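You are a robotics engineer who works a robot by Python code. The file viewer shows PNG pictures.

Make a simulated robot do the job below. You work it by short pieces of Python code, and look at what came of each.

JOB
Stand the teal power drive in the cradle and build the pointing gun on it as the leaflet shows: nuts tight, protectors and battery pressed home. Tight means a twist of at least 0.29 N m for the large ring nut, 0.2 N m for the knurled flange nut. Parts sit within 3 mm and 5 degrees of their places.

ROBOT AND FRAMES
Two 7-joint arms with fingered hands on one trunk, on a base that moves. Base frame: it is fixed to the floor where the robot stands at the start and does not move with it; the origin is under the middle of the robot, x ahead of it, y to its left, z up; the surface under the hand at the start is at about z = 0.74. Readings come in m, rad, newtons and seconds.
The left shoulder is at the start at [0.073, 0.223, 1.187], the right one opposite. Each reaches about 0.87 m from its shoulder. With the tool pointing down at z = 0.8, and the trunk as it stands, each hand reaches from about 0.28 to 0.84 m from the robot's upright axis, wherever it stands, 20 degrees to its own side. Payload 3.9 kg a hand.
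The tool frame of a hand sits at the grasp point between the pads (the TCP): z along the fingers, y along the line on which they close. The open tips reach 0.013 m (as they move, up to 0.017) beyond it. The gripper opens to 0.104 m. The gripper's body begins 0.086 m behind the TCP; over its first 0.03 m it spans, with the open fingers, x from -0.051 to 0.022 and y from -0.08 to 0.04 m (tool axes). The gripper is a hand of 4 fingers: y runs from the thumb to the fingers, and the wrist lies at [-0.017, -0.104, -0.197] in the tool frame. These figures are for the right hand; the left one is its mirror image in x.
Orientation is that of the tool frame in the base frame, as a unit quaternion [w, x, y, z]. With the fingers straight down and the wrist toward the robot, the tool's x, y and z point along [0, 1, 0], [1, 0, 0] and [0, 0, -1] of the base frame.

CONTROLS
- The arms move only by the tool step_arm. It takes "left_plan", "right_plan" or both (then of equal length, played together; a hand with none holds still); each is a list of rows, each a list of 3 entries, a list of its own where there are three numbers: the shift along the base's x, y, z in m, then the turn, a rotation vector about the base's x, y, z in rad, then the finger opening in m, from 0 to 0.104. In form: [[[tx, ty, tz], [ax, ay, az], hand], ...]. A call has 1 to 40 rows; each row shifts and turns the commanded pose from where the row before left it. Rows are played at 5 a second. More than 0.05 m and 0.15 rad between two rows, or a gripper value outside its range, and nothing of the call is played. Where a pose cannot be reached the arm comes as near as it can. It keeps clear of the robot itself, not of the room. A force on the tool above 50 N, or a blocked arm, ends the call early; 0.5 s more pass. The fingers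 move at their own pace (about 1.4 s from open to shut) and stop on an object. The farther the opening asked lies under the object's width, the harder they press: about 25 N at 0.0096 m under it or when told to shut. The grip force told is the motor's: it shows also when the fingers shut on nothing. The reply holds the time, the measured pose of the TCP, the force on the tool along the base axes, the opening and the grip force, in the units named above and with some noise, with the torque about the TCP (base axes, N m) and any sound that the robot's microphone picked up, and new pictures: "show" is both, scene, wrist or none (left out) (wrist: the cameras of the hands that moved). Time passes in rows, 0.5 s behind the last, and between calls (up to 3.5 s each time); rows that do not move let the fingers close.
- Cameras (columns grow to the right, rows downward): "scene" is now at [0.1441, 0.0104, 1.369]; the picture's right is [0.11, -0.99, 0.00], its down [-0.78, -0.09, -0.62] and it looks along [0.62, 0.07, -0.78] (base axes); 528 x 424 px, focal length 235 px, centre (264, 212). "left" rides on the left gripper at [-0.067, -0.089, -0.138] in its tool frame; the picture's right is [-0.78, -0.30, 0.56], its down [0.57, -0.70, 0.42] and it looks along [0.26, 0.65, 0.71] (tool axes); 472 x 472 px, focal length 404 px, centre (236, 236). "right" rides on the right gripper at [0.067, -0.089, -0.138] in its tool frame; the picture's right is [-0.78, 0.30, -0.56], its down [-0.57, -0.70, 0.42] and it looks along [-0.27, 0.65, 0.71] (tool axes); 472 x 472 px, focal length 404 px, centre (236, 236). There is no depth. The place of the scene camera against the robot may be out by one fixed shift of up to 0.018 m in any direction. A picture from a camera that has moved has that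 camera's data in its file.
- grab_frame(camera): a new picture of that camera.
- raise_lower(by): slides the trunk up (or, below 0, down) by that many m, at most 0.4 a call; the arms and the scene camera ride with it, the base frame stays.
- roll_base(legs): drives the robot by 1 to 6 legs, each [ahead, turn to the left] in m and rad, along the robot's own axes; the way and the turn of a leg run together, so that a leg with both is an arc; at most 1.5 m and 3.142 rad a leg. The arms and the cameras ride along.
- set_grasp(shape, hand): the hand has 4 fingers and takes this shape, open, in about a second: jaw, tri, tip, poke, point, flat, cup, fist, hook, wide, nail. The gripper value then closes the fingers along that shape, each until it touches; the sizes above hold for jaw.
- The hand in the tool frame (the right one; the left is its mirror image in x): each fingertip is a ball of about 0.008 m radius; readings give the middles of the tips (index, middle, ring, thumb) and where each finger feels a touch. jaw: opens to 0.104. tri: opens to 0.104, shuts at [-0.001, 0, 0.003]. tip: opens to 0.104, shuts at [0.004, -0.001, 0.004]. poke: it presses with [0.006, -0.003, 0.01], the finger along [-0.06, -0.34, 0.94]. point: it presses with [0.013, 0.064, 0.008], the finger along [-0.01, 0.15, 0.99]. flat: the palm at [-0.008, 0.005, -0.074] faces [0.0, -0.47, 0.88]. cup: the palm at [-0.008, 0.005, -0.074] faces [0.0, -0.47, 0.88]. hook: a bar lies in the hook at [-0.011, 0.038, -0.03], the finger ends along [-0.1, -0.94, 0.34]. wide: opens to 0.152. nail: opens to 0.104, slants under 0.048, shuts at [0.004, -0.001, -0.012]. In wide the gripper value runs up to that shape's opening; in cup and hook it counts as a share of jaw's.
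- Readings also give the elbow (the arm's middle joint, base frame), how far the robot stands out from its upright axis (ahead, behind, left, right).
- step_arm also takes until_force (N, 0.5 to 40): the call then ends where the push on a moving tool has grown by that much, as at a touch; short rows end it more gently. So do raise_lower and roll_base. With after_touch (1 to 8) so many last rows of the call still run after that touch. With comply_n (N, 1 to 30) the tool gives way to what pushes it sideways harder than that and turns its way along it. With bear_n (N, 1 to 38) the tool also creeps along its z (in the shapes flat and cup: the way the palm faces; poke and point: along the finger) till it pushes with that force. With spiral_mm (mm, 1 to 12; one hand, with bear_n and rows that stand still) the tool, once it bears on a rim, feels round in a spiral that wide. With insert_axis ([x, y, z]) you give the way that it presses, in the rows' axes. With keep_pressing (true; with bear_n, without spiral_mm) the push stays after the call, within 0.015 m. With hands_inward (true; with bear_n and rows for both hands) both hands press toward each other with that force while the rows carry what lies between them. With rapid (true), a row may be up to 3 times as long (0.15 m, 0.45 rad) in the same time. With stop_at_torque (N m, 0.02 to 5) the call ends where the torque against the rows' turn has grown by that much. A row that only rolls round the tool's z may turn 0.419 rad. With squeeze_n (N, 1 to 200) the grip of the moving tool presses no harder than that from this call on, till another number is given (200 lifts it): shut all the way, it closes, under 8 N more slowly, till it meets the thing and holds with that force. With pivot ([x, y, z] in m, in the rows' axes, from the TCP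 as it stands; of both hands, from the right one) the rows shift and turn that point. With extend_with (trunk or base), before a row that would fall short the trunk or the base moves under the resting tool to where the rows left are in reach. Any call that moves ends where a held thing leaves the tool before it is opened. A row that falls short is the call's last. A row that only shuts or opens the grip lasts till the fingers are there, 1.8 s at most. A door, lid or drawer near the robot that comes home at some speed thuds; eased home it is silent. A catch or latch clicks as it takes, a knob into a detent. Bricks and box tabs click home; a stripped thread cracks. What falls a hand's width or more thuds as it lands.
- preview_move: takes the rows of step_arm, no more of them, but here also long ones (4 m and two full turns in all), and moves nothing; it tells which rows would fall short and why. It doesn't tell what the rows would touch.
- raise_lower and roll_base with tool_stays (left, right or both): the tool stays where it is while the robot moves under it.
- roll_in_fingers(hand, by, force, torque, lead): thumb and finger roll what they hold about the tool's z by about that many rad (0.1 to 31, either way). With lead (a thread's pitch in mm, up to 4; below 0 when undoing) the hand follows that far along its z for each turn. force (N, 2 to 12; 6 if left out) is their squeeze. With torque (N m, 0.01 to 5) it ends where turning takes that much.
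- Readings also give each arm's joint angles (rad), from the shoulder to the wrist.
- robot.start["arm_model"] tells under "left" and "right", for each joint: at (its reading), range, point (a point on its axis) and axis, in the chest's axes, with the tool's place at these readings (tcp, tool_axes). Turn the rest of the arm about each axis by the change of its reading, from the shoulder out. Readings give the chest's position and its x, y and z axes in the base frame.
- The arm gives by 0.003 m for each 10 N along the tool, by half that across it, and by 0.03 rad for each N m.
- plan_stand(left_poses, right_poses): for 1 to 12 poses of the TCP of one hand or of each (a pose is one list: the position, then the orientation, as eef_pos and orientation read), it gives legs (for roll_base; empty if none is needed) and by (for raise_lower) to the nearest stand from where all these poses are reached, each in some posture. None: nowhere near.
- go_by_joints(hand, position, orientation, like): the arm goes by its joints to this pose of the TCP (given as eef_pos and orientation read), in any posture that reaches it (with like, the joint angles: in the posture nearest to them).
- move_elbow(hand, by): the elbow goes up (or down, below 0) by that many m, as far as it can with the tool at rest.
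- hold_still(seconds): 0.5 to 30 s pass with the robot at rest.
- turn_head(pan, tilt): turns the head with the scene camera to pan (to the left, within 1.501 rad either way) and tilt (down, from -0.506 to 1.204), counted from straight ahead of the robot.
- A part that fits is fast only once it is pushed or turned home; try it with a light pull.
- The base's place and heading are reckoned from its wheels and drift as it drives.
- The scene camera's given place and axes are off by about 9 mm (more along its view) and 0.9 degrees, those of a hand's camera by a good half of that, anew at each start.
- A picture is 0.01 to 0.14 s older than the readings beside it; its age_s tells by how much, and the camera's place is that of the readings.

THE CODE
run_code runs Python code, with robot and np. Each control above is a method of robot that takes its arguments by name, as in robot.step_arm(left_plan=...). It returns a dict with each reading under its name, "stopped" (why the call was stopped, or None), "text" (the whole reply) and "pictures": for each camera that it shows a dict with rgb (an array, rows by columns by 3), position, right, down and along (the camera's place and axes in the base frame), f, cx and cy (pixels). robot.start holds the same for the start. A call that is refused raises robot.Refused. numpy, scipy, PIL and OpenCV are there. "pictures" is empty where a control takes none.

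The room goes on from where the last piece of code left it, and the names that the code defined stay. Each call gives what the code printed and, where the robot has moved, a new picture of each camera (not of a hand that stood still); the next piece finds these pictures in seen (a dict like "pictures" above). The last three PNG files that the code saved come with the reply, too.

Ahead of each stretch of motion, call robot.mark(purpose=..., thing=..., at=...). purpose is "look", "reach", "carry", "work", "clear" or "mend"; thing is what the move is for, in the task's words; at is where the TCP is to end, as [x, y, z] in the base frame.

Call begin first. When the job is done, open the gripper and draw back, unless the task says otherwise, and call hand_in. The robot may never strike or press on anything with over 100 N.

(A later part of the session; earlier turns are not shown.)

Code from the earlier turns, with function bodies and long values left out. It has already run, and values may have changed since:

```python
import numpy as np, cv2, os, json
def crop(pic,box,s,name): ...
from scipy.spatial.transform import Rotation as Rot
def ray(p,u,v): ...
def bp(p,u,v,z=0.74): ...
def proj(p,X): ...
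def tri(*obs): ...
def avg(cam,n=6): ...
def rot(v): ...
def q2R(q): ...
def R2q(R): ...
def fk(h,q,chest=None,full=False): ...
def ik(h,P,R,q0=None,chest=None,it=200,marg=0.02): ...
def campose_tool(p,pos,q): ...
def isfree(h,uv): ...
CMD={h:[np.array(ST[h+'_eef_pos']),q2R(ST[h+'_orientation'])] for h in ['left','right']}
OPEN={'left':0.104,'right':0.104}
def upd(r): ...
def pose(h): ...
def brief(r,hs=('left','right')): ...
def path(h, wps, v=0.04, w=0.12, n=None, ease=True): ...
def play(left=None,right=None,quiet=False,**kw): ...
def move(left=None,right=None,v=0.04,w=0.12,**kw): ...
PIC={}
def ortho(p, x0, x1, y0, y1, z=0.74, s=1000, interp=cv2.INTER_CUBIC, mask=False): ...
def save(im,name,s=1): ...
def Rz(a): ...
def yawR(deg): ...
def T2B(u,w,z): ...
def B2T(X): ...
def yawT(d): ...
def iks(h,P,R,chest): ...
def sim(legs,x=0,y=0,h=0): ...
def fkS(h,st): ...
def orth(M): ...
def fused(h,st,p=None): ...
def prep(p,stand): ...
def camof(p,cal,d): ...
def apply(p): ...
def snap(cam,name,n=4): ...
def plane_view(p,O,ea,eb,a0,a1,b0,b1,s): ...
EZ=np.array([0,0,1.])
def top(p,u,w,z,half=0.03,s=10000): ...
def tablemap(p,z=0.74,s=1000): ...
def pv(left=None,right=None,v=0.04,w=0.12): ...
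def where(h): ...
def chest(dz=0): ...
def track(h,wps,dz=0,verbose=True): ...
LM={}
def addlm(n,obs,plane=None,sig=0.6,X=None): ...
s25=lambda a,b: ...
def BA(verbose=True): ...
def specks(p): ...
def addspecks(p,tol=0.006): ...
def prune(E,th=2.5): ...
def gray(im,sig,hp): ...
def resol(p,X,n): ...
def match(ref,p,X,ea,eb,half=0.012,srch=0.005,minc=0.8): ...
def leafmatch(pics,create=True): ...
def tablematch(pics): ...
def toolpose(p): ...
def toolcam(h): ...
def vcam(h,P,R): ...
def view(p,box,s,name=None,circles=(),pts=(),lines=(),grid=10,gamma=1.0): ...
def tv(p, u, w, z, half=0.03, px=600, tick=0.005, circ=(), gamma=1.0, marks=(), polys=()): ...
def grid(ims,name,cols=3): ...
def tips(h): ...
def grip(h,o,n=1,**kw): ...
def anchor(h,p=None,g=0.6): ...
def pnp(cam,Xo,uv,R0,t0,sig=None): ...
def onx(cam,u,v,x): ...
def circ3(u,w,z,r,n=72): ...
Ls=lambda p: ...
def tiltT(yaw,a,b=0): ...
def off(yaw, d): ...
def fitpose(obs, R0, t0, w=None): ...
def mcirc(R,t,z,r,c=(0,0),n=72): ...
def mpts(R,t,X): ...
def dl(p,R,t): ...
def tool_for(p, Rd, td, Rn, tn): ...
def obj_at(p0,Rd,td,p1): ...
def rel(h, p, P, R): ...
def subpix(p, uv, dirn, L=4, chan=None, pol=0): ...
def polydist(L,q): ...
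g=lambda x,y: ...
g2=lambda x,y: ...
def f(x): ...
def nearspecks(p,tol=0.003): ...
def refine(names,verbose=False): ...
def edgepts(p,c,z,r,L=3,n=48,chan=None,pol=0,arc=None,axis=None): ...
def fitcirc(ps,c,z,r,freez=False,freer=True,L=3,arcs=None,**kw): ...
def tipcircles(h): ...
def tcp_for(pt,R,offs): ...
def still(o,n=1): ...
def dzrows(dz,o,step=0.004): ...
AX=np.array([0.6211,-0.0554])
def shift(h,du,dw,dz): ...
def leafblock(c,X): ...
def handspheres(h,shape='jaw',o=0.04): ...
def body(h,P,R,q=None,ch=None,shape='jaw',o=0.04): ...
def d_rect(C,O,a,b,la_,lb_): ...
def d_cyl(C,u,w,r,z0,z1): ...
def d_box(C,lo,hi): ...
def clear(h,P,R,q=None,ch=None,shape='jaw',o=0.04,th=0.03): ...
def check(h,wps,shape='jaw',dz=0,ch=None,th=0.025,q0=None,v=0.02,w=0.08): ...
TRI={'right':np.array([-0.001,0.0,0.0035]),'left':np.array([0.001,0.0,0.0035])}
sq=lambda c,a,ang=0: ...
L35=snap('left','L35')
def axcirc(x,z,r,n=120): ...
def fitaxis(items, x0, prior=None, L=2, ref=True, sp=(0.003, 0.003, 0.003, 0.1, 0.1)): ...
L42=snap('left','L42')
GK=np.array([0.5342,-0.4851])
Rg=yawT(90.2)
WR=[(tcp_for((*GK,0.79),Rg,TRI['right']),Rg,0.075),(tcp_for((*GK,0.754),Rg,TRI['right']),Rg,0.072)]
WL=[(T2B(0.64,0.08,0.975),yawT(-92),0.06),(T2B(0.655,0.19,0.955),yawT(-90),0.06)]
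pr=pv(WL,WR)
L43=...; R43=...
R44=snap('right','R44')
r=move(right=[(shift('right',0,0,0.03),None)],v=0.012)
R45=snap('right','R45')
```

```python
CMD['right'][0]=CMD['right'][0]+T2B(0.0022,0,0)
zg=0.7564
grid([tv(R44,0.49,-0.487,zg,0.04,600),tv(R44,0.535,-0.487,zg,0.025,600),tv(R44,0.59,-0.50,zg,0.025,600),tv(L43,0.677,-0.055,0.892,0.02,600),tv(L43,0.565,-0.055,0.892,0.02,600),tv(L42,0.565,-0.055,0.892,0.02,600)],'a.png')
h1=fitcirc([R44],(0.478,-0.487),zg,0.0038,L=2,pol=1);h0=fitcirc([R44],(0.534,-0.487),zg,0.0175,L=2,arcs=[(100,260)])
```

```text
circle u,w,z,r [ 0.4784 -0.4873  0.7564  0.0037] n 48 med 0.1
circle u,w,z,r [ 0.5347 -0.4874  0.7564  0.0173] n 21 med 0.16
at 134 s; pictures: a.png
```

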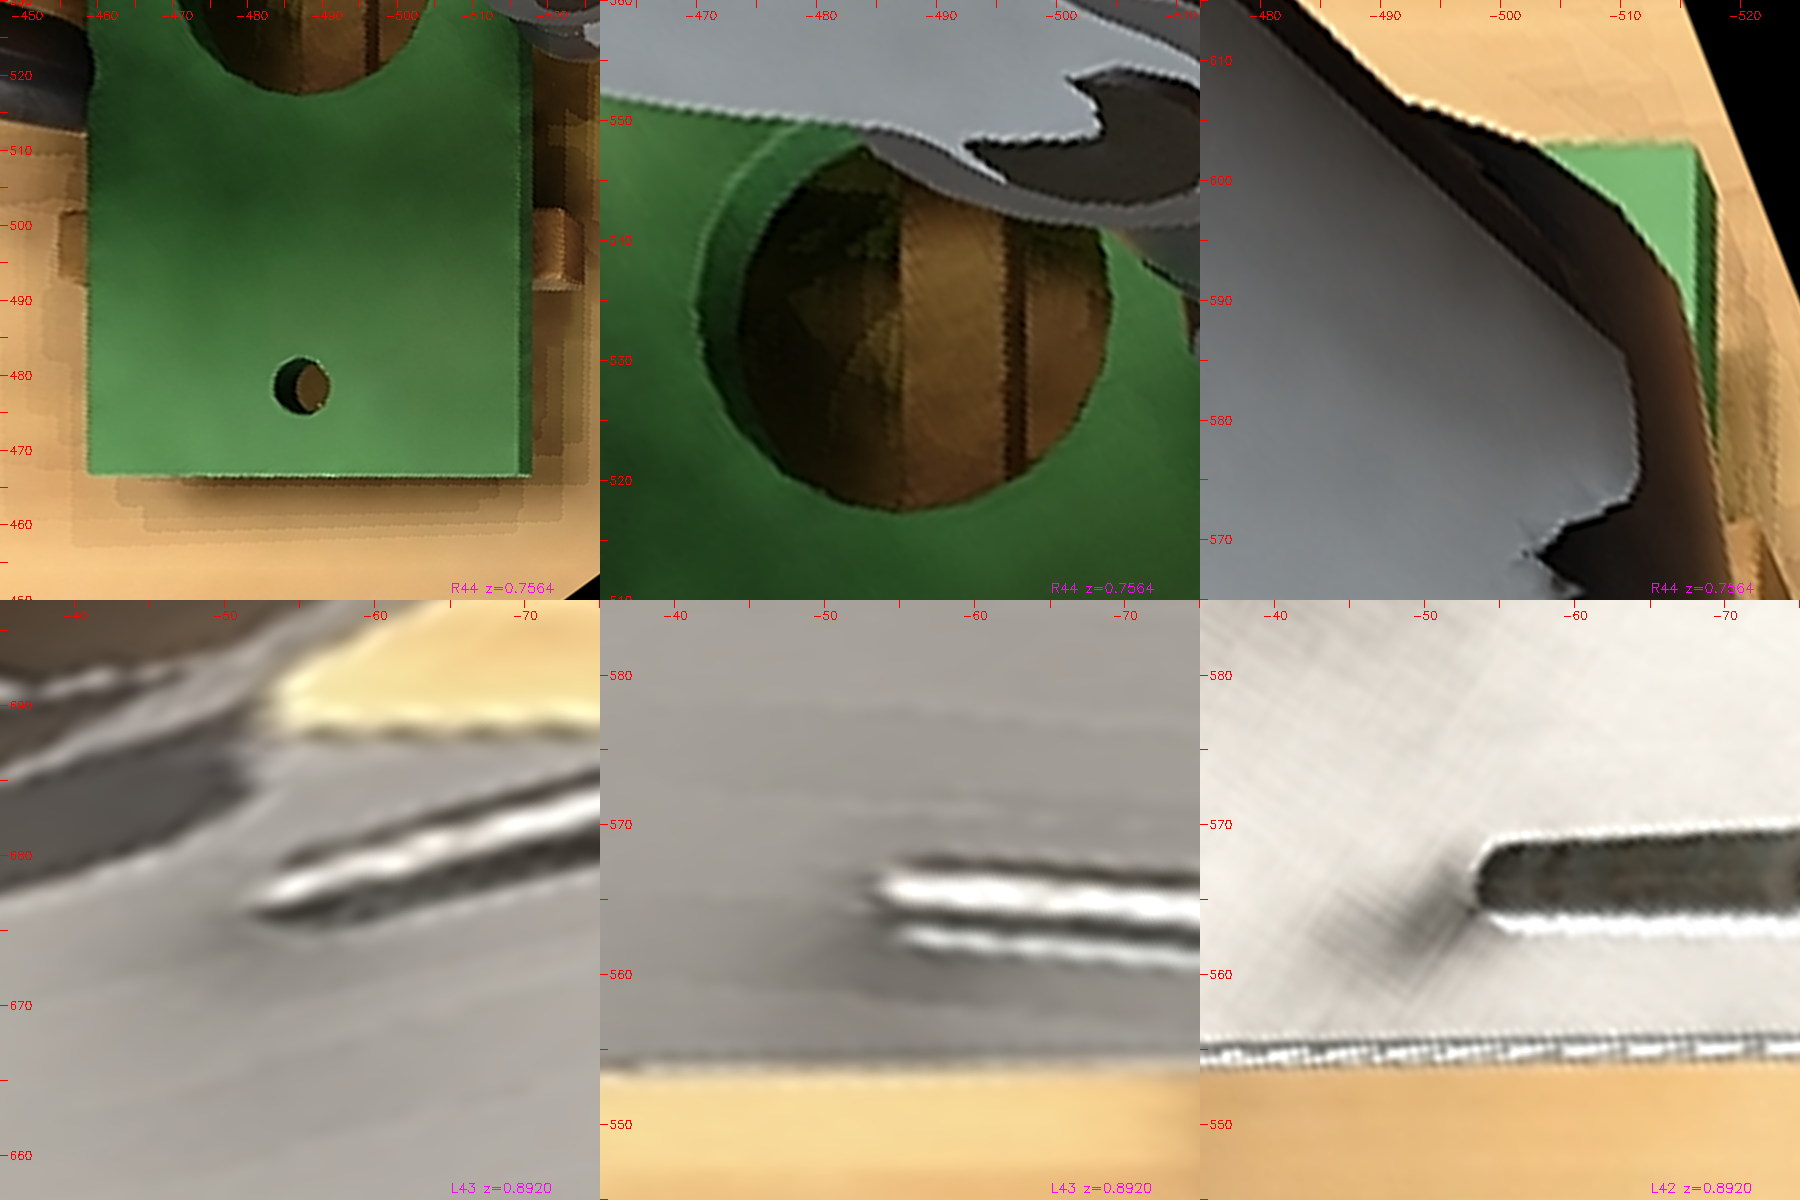

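```python
AX=np.array([0.6212,-0.0554]);YD=np.radians(0.9);STN=np.array([0.565,-0.0563]);STF=np.array([0.6775,-0.0545])
gk=(R44,Rz(np.radians(-0.1)),np.array([0.5347,-0.4874,zg]))
Pa,Ra=tool_for(*gk,Rz(YD),np.array([*AX,0.968]))
W=[(shift('right',0.0,0.02,0.09),None),(T2B(0.59,-0.25,0.965),Ra),(Pa,Ra)]
check('right',W,'tri');pr=pv(None,W)
if pr['text'].startswith('every'):
    r=play(right=path('right',W,v=0.04)+dzrows(-0.026,0.03,0.0055)+still(0.03,1))
    R46=snap('right','R46');L46=snap('left','L46');refine(['R46'])
    Re,te=obj_at(*gk,R46);print(te.round(4),np.degrees(Rot.from_matrix(Re).as_rotvec()).round(2))
    grid([tv(R46,*STN,te[2],0.02,600,circ=[(*STN,0.0037)]),tv(R46,*AX,te[2],0.025,600,circ=[(*AX,0.0173)]),tv(R46,*AX,0.936,0.025,600,circ=[(*AX,0.0105)]),view(L46,(130,0,310,160),3.3,grid=20),tv(L46,*STN,te[2],0.03,600,circ=[(*STN,0.0037)]),tv(L46,*STF,te[2],0.03,600,circ=[(*STF,0.0037)])],'a.png')
```

```text
right ik 0.0124 q [0.71, -0.1, -0.73, 1.79, 0.76, -1.64, -0.28] clear {}
preview 15 rows: every row is in reach
right meas-cmd mm [-0.9  0.2  0.3] rad [ 0.002 -0.002  0.001]
t 141.3 stopped: None
  right P [0.6113, 0.0938, 0.9431] F [0.1, 0.3, -0.4] T [0.01, 0.0, 0.02] open 0.0515 grip 8.6 q [2.17, 0.35, -1.95, 1.8, 2.38, -0.22, -0.3]
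   right_touch : [[0.0102, 0.0264, 0.0038], [-0.0113, 0.0269, 0.0042], None, [-0.0002, -0.0311, 0.0033]]
   right joints allow a turn about the tool's z of : [0.175, -1.745]
matches 13 0 pruned 0 {'R46': (13, [-0.0, -0.3, -0.0, 0.5, -0.3, 0.2])}
[ 0.6201 -0.0551  0.9426] [ 0.05 -0.18  0.92]
at 141 s; pictures: scene, right, a.png
```

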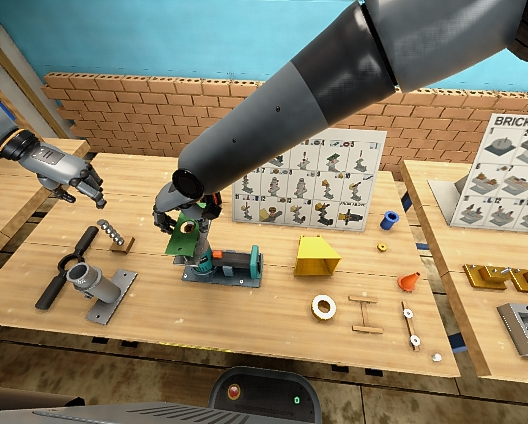

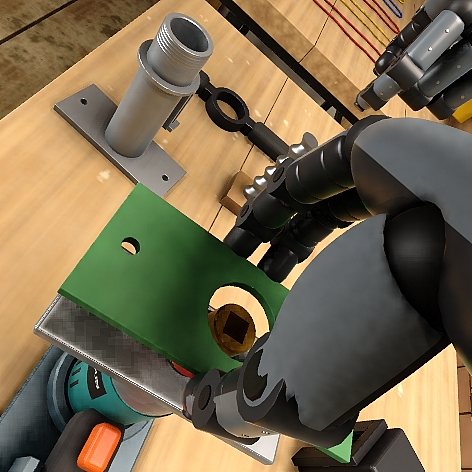

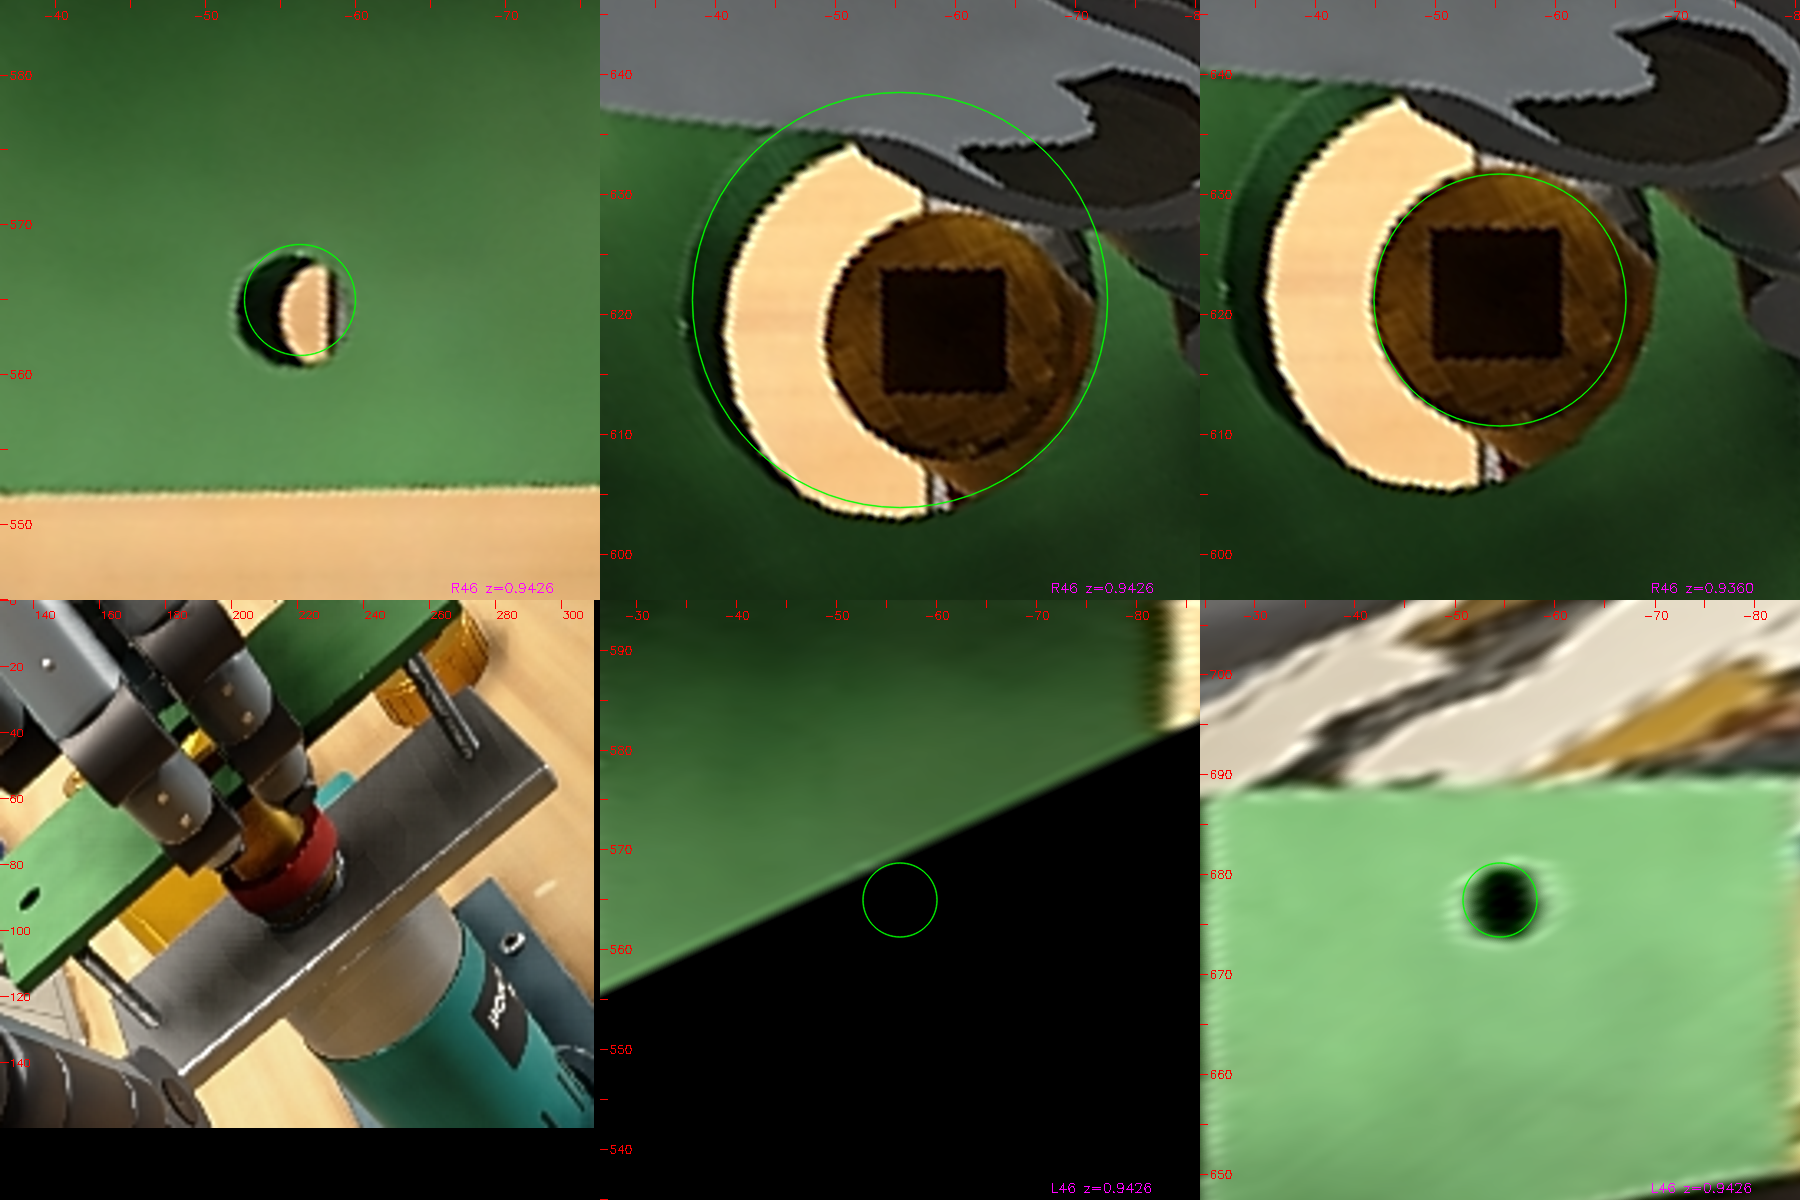

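```python
robot.mark(purpose='carry',thing='green gasket',at=shift('right',0.001,-0.0002,-0.046).tolist())
r=play(right=[[T2B(0.001,-0.0002,-0.002).tolist(),[0,0,0],0.03]]+dzrows(-0.012,0.03,0.003)+dzrows(-0.0315,0.03,0.005),until_force=3.5)
R47=snap('right','R47');L47=snap('left','L47');Re,te=obj_at(*gk,R47);print(te.round(4))
grid([view(R47,(40,150,400,472),2.5,grid=20),view(L47,(130,0,310,160),5,grid=20)],'a.png',2)
```

```text
right meas-cmd mm [-0.7 -0.7  0.6] rad [ 0.002 -0.002  0.001]
t 144.1 stopped: None
  right P [0.6126, 0.0929, 0.8979] F [0.3, 0.6, 0.5] T [0.02, 0.03, -0.02] open 0.0515 grip 8.0 q [2.11, 0.26, -2.01, 1.77, 2.34, -0.14, -0.29]
   right_touch : [[0.0102, 0.0271, 0.0039], [-0.0107, 0.028, 0.0042], None, [-0.0003, -0.0312, 0.0028]]
   right joints allow a turn about the tool's z of : [0.0, -1.571]
[ 0.621  -0.0562  0.8971]
at 144 s; pictures: scene, right, a.png
```

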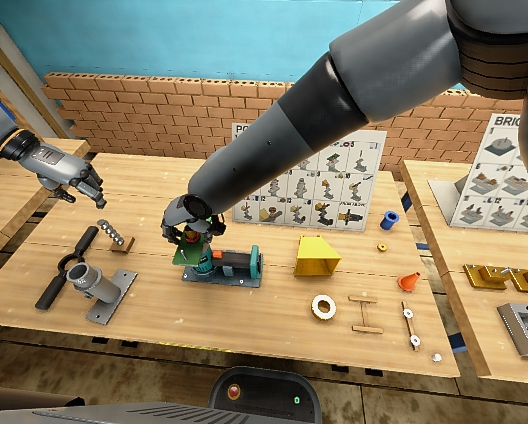

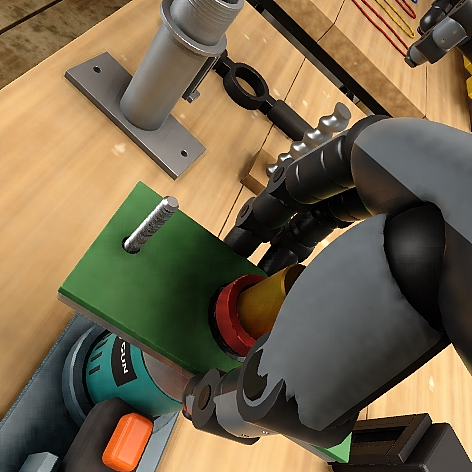

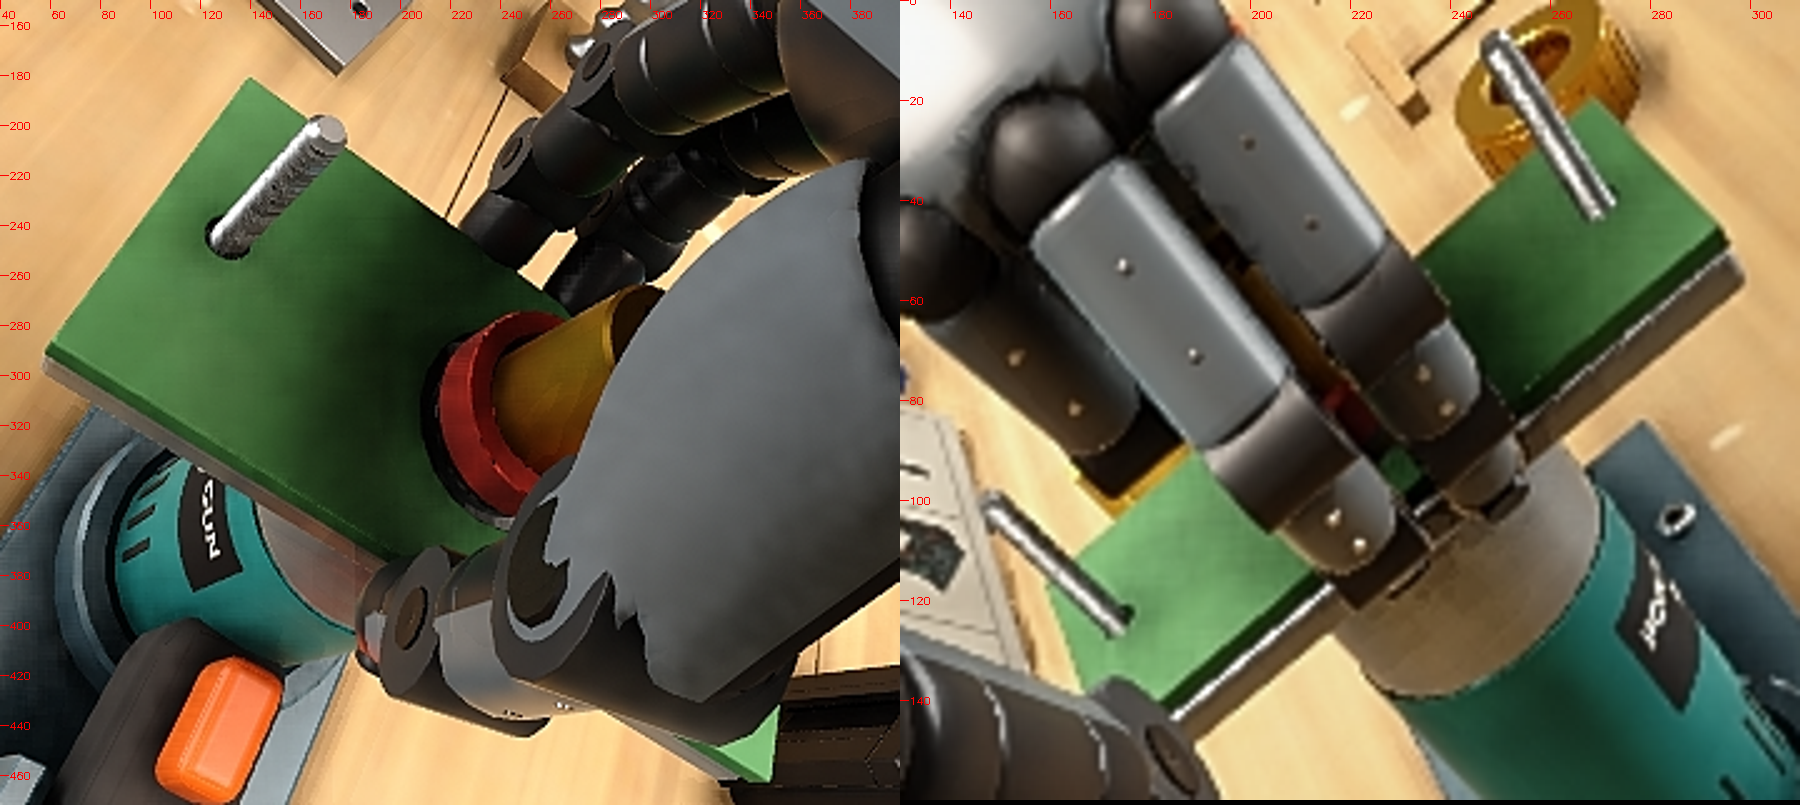

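```python
robot.mark(purpose='clear',thing='green gasket',at=T2B(0.60,-0.22,0.97).tolist())
r=grip('right',0.075,1,squeeze_n=200)
W=[(shift('right',0,0,0.06),None,0.075),(T2B(0.605,-0.22,0.97),yawT(88),0.075)]
pr=pv(None,W)
if pr['text'].startswith('every'): r=move(right=W,v=0.03)
R48=snap('right','R48');refine(['L33','L35','R48'])
ta=fitcirc([L43],(0.6566,0.209),0.8671,0.008,L=3,arcs=[(-60,170)])
def side(p,u,w,z0,z1,half=0.025,s=7000,gamma=1.0):
    c=B2T(p['position']);d=np.array([u,w])-c[:2];d/=np.linalg.norm(d);ea=T2B(d[1],-d[0],0)
    im=plane_view(p,T2B(u,w,0),ea,-EZ,-half,half,-z1,-z0,s)[0];im=np.ascontiguousarray((255*(im/255.)**gamma).astype(np.uint8))
    for k in np.arange(np.ceil(z0/0.005),z1/0.005):
        y=int((z1-k*0.005)*s);cv2.line(im,(0,y),(8,y),(255,0,0),1)
        if k%2==0: cv2.putText(im,'%d'%round(k*5),(10,y+4),0,0.38,(255,0,0),1)
    for k in range(-int(half/0.005),int(half/0.005)+1):
        x=int((half+k*0.005)*s);cv2.line(im,(x,0),(x,14 if k==0 else 7),(255,0,0),1)
    cv2.line(im,(int(half*s),0),(int(half*s),im.shape[0]),(0,255,255),1)
    cv2.putText(im,'%s right=(%.2f,%.2f)'%(p['name'],d[1],-d[0]),(5,im.shape[0]-6),0,0.42,(255,0,255),1);return im
grid([side(PIC[n],0.6566,0.209,0.74,0.885) for n in('R5','R23','R28','L33','L35')],'a.png',5)
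grid([tv(L43,0.6566,0.209,0.8671,0.02,600,circ=[(ta[0],ta[1],ta[3])]),tv(L43,0.6566,0.209,0.763,0.035,600),tv(L35,0.6566,0.209,0.763,0.035,600)],'b.png')
```

```text
right meas-cmd mm [-0.8 -1.1  0.2] rad [ 0.002 -0.002  0.001]
t 145.6 stopped: None
  right P [0.6125, 0.0925, 0.8975] F [-0.5, 0.4, 1.1] T [-0.02, 0.02, -0.04] open 0.0745 grip 0.0 q [2.11, 0.26, -2.01, 1.77, 2.34, -0.14, -0.29]
   left_mean force : [0.14, 0.15, -0.13]
   right_mean force : [0.1, 0.2, 0.21]
   right joints allow a turn about the tool's z of : [0.0, -1.571]
preview 9 rows: every row is in reach
right meas-cmd mm [-1.6  0.7 -0.4] rad [0.002 0.    0.001]
t 147.8 stopped: None
  right P [0.6382, -0.0705, 0.9696] F [-0.5, -0.5, 0.1] T [0.01, 0.01, 0.02] open 0.0746 grip 0.1 q [2.25, 0.88, -2.12, 2.27, 2.34, -0.21, -0.44]
   right joints allow a turn about the tool's z of : [0.698, -3.316]
matches 14 0 pruned 0 {'L33': (2, [-0.1, -0.0, -0.0, -0.0, -0.2, -0.1]), 'L35': (1, [0.2, -0.1, 0.0, 0.2, 0.5, 0.3]), 'R48': (11, [-0.1, -0.3, -0.2, 0.9, -0.1, 0.3])}
circle u,w,z,r [0.658  0.211  0.8671 0.0098] n 30 med 0.16
at 148 s; pictures: scene, right, a.png, b.png
```

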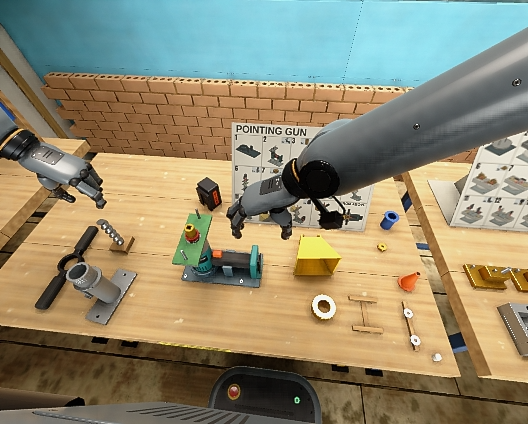

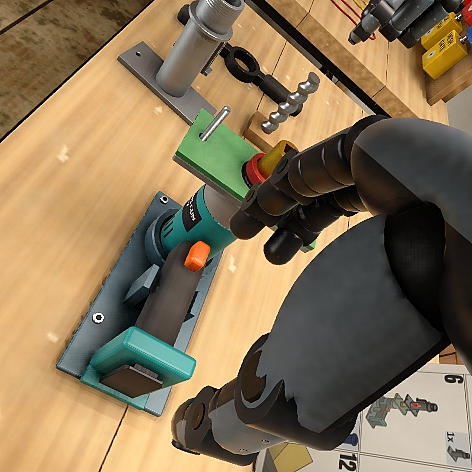

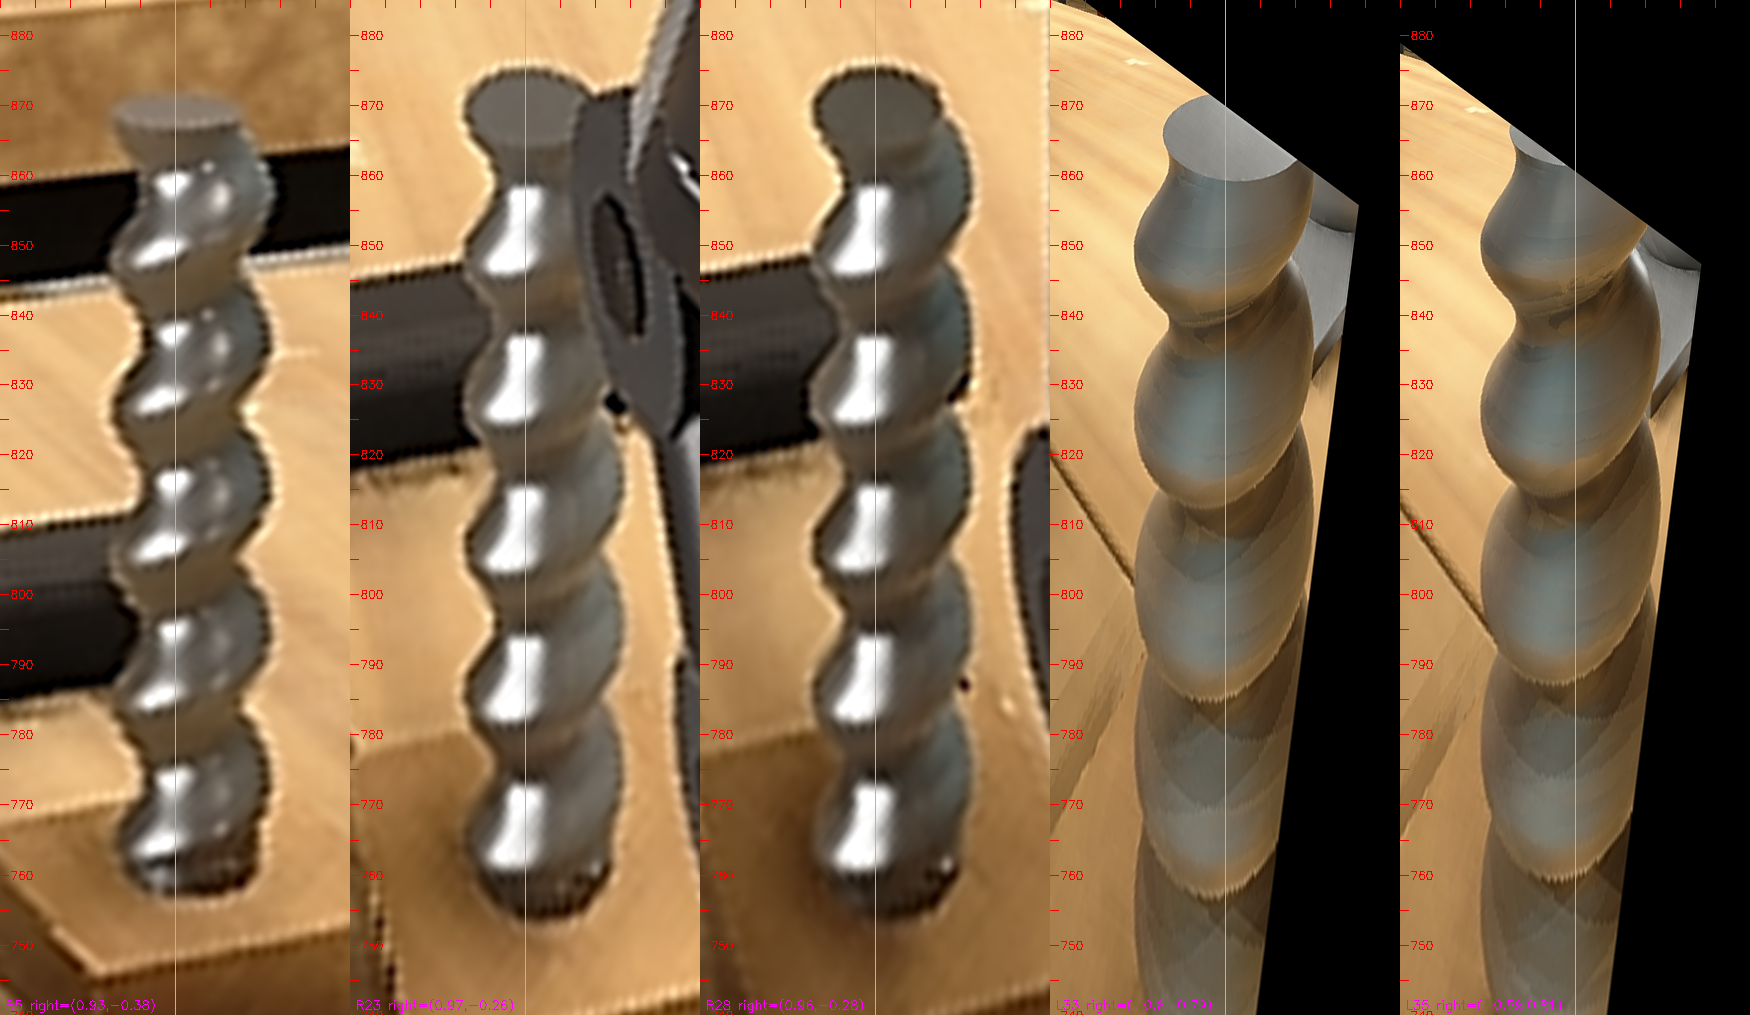

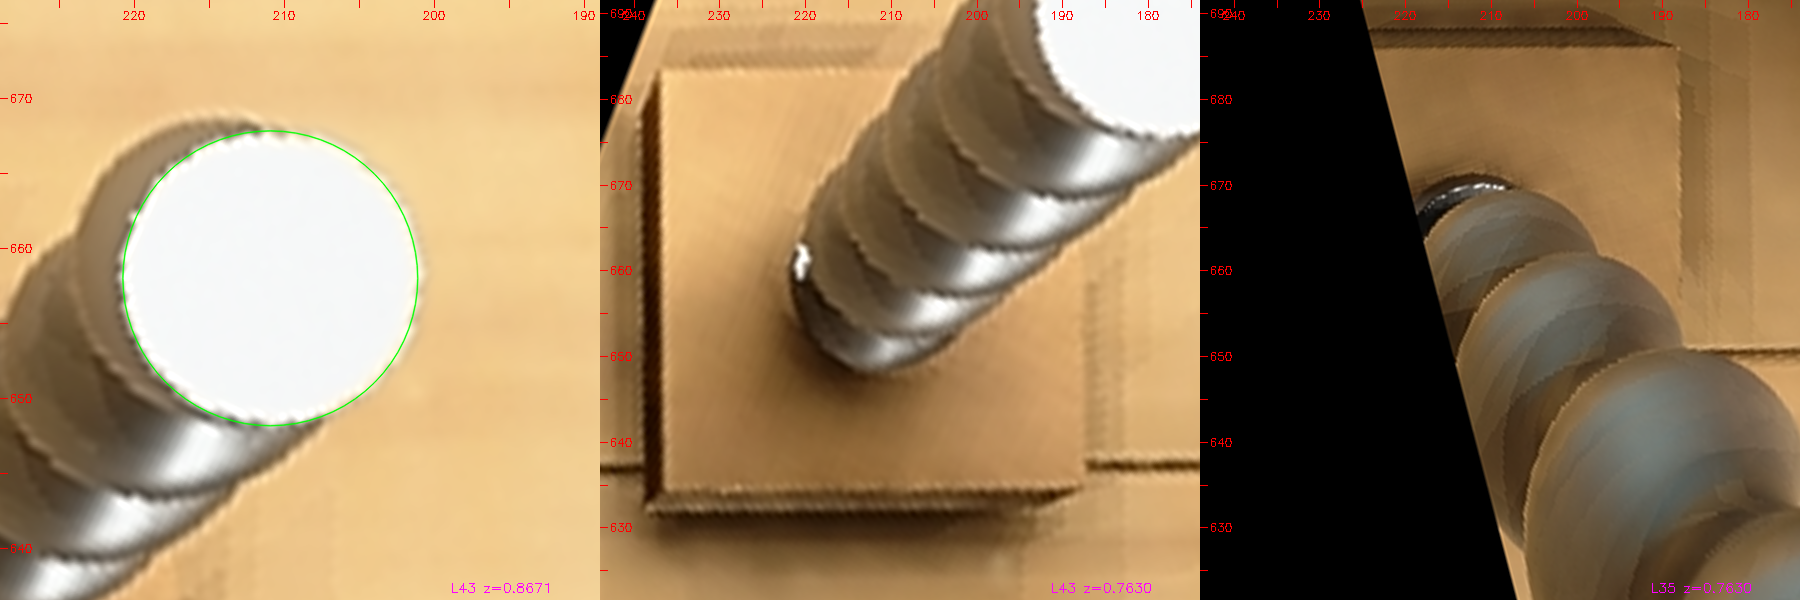

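```python
AUG=np.array([0.660,0.2117]);Rg=yawT(-90)
robot.mark(purpose='reach',thing='auger',at=tcp_for((*AUG,0.843),Rg,TRI['left']).tolist())
r=upd(robot.set_grasp(shape='tri',hand='left'));OPEN['left']=0.104
W=[(tcp_for((*AUG,0.885),Rg,TRI['left']),Rg,0.045),(tcp_for((*AUG,0.843),Rg,TRI['left']),Rg,0.04)]
check('left',W,'tri')
r=move(left=W,v=0.018);print(tips('left').round(4))
L49=snap('left','L49');R49=snap('right','R49')
r=grip('left',0.0,2,squeeze_n=10);print(r['left_fingertips'])
L50=snap('left','L50');R50=snap('right','R50')
grid([view(L49,(150,220,380,420),3.5,grid=20,gamma=0.7),view(L50,(150,220,380,420),3.5,grid=20,gamma=0.7),side(R49,*AUG,0.75,0.88,s=5000),side(R50,*AUG,0.75,0.88,s=5000)],'a.png',2)
```

```text
left ik 0.0001 q [0.57, 1.5, -1.09, 1.14, -0.7, 1.33, 1.04] clear {'auger': (0.007, [0.648, 0.183, 0.851])}
left meas-cmd mm [-0.4 -1.3 -2.1] rad [-0.008 -0.003 -0.001]
t 150.8 stopped: None
  left P [0.5901, 0.3598, 0.8444] F [0.6, 0.3, 0.6] T [-0.01, 0.01, 0.0] open 0.0384 grip 0.1 q [0.56, 1.49, -1.08, 1.14, -0.7, 1.34, 1.04]
   left joints allow a turn about the tool's z of : [4.363, -1.396]
[[0.6496 0.1842 0.8407]
 [0.6689 0.1833 0.8416]
 [0.6881 0.2185 0.9002]
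 [0.6577 0.2353 0.8426]]
left meas-cmd mm [-0.5 -1.  -1.7] rad [-0.006 -0.001 -0.001]
t 152.5 stopped: None
  left P [0.59, 0.3601, 0.8448] F [0.0, -0.3, 0.9] T [-0.03, 0.05, 0.01] open 0.0116 grip 6.7 q [0.56, 1.49, -1.08, 1.14, -0.7, 1.33, 1.04]
   left_mean force : [0.04, -0.01, 0.36]
   left_touch : [[-0.0051, 0.0089, 0.0054], [0.0069, 0.0105, 0.0035], None, [0.0013, -0.01, 0.0036]]
   right_mean force : [-0.13, 0.14, 0.18]
   left joints allow a turn about the tool's z of : [4.363, -1.396]
[[-0.0081, 0.0149, 0.0053], [0.0109, 0.0137, 0.0036], [0.03, -0.0072, -0.0576], [0.0005, -0.0174, 0.0028]]
at 152 s; pictures: scene, left, a.png
```

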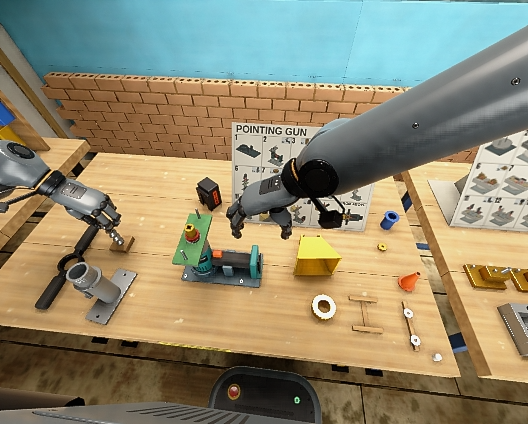

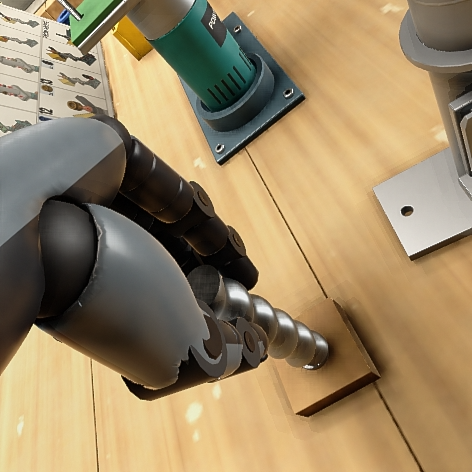

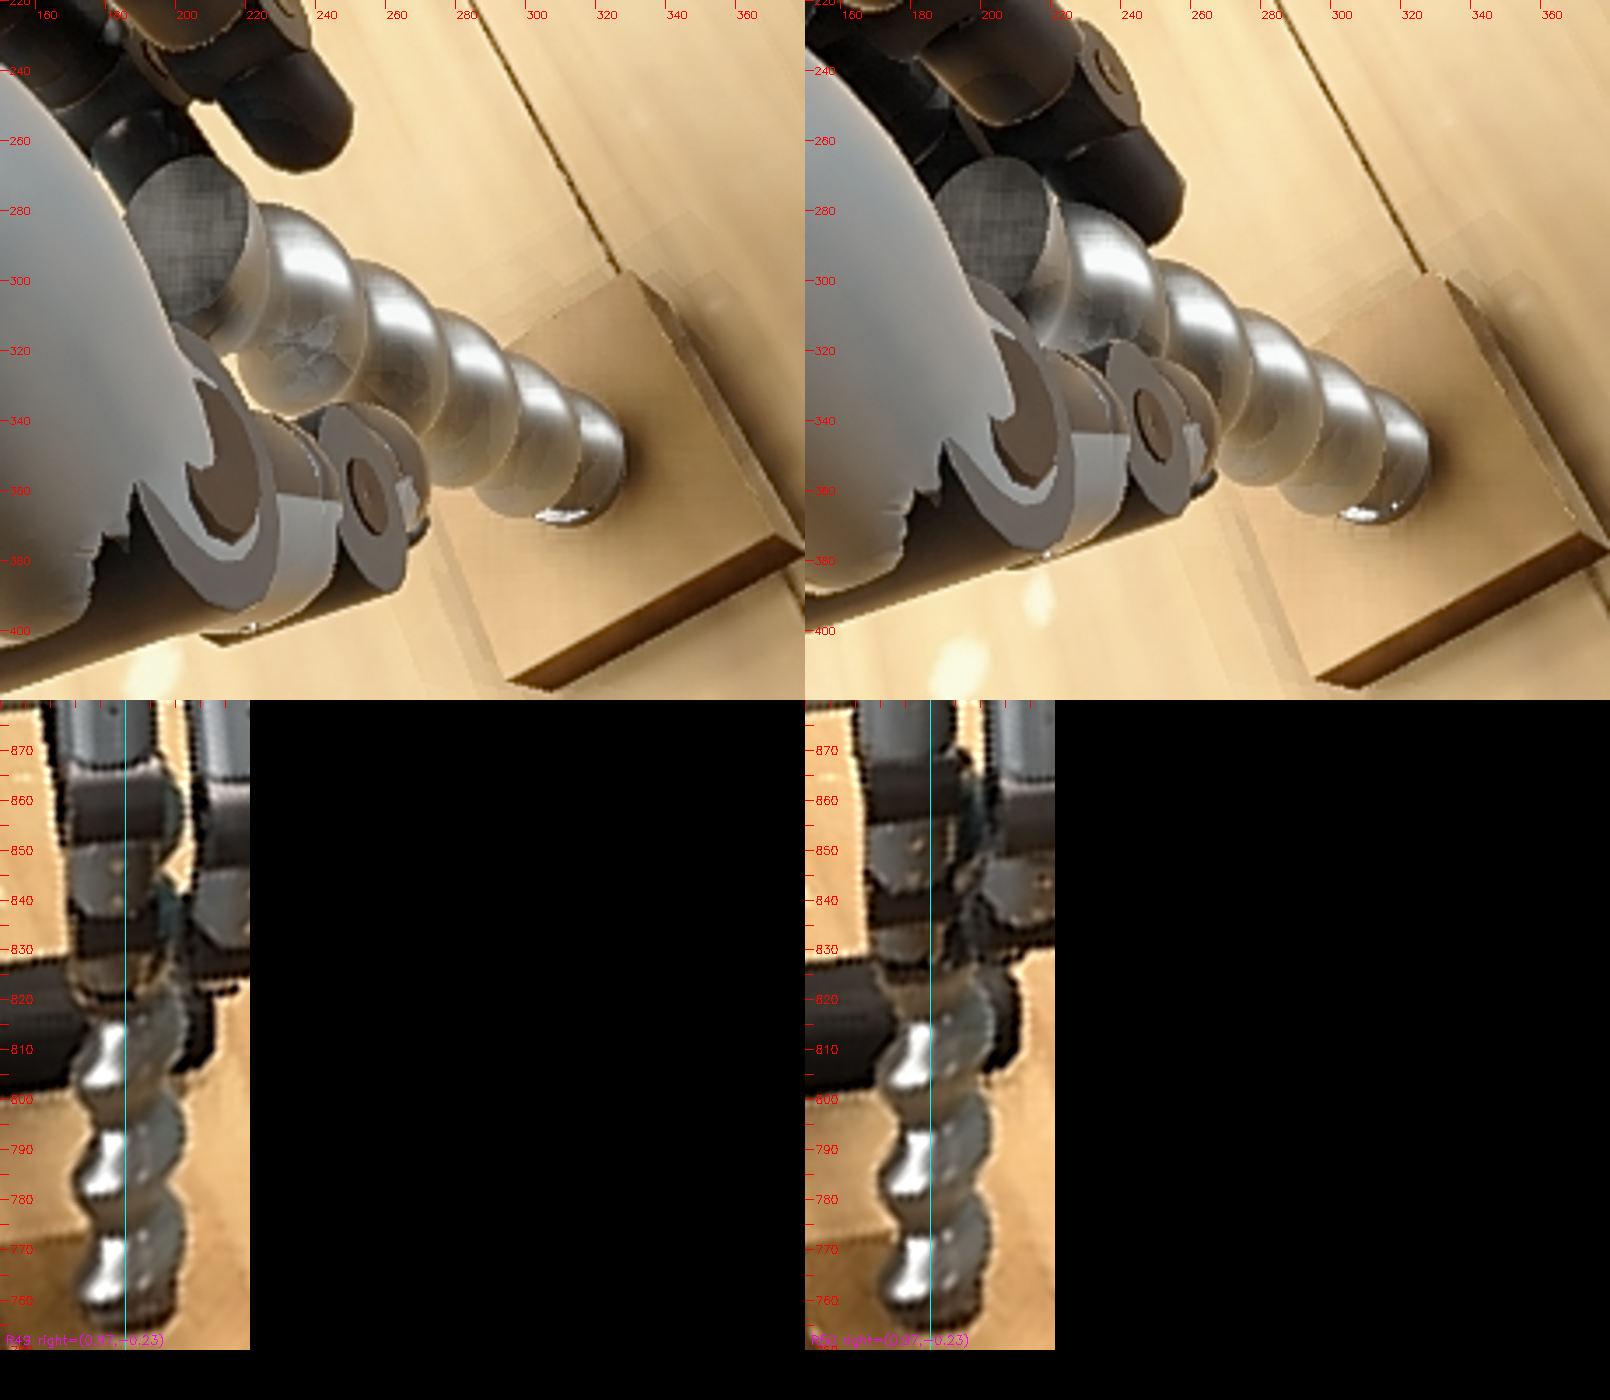

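```python
robot.mark(purpose='carry',thing='auger',at=T2B(*AX,1.022).tolist())
r=play(left=dzrows(0.03,0.0,0.006))
L51=snap('left','L51');R51=snap('right','R51')
grid([view(L51,(180,250,400,440),4,grid=20,gamma=0.7),side(R51,*AUG,0.74,0.85,s=7000)],'a.png',2)
```

```text
left meas-cmd mm [-0.4  0.4 -1.6] rad [-0.006 -0.001 -0.003]
t 154.0 stopped: None
  left P [0.5901, 0.3615, 0.8749] F [0.4, -0.3, -2.6] T [0.03, 0.02, -0.01] open 0.011 grip 9.4 q [0.57, 1.55, -1.06, 1.18, -0.69, 1.36, 1.07]
   left_touch : [[-0.004, 0.0086, 0.0054], [0.0075, 0.0088, 0.0046], None, [0.0011, -0.0107, 0.0033]]
   left joints allow a turn about the tool's z of : [4.363, -1.396]
at 154 s; pictures: scene, left, a.png
```

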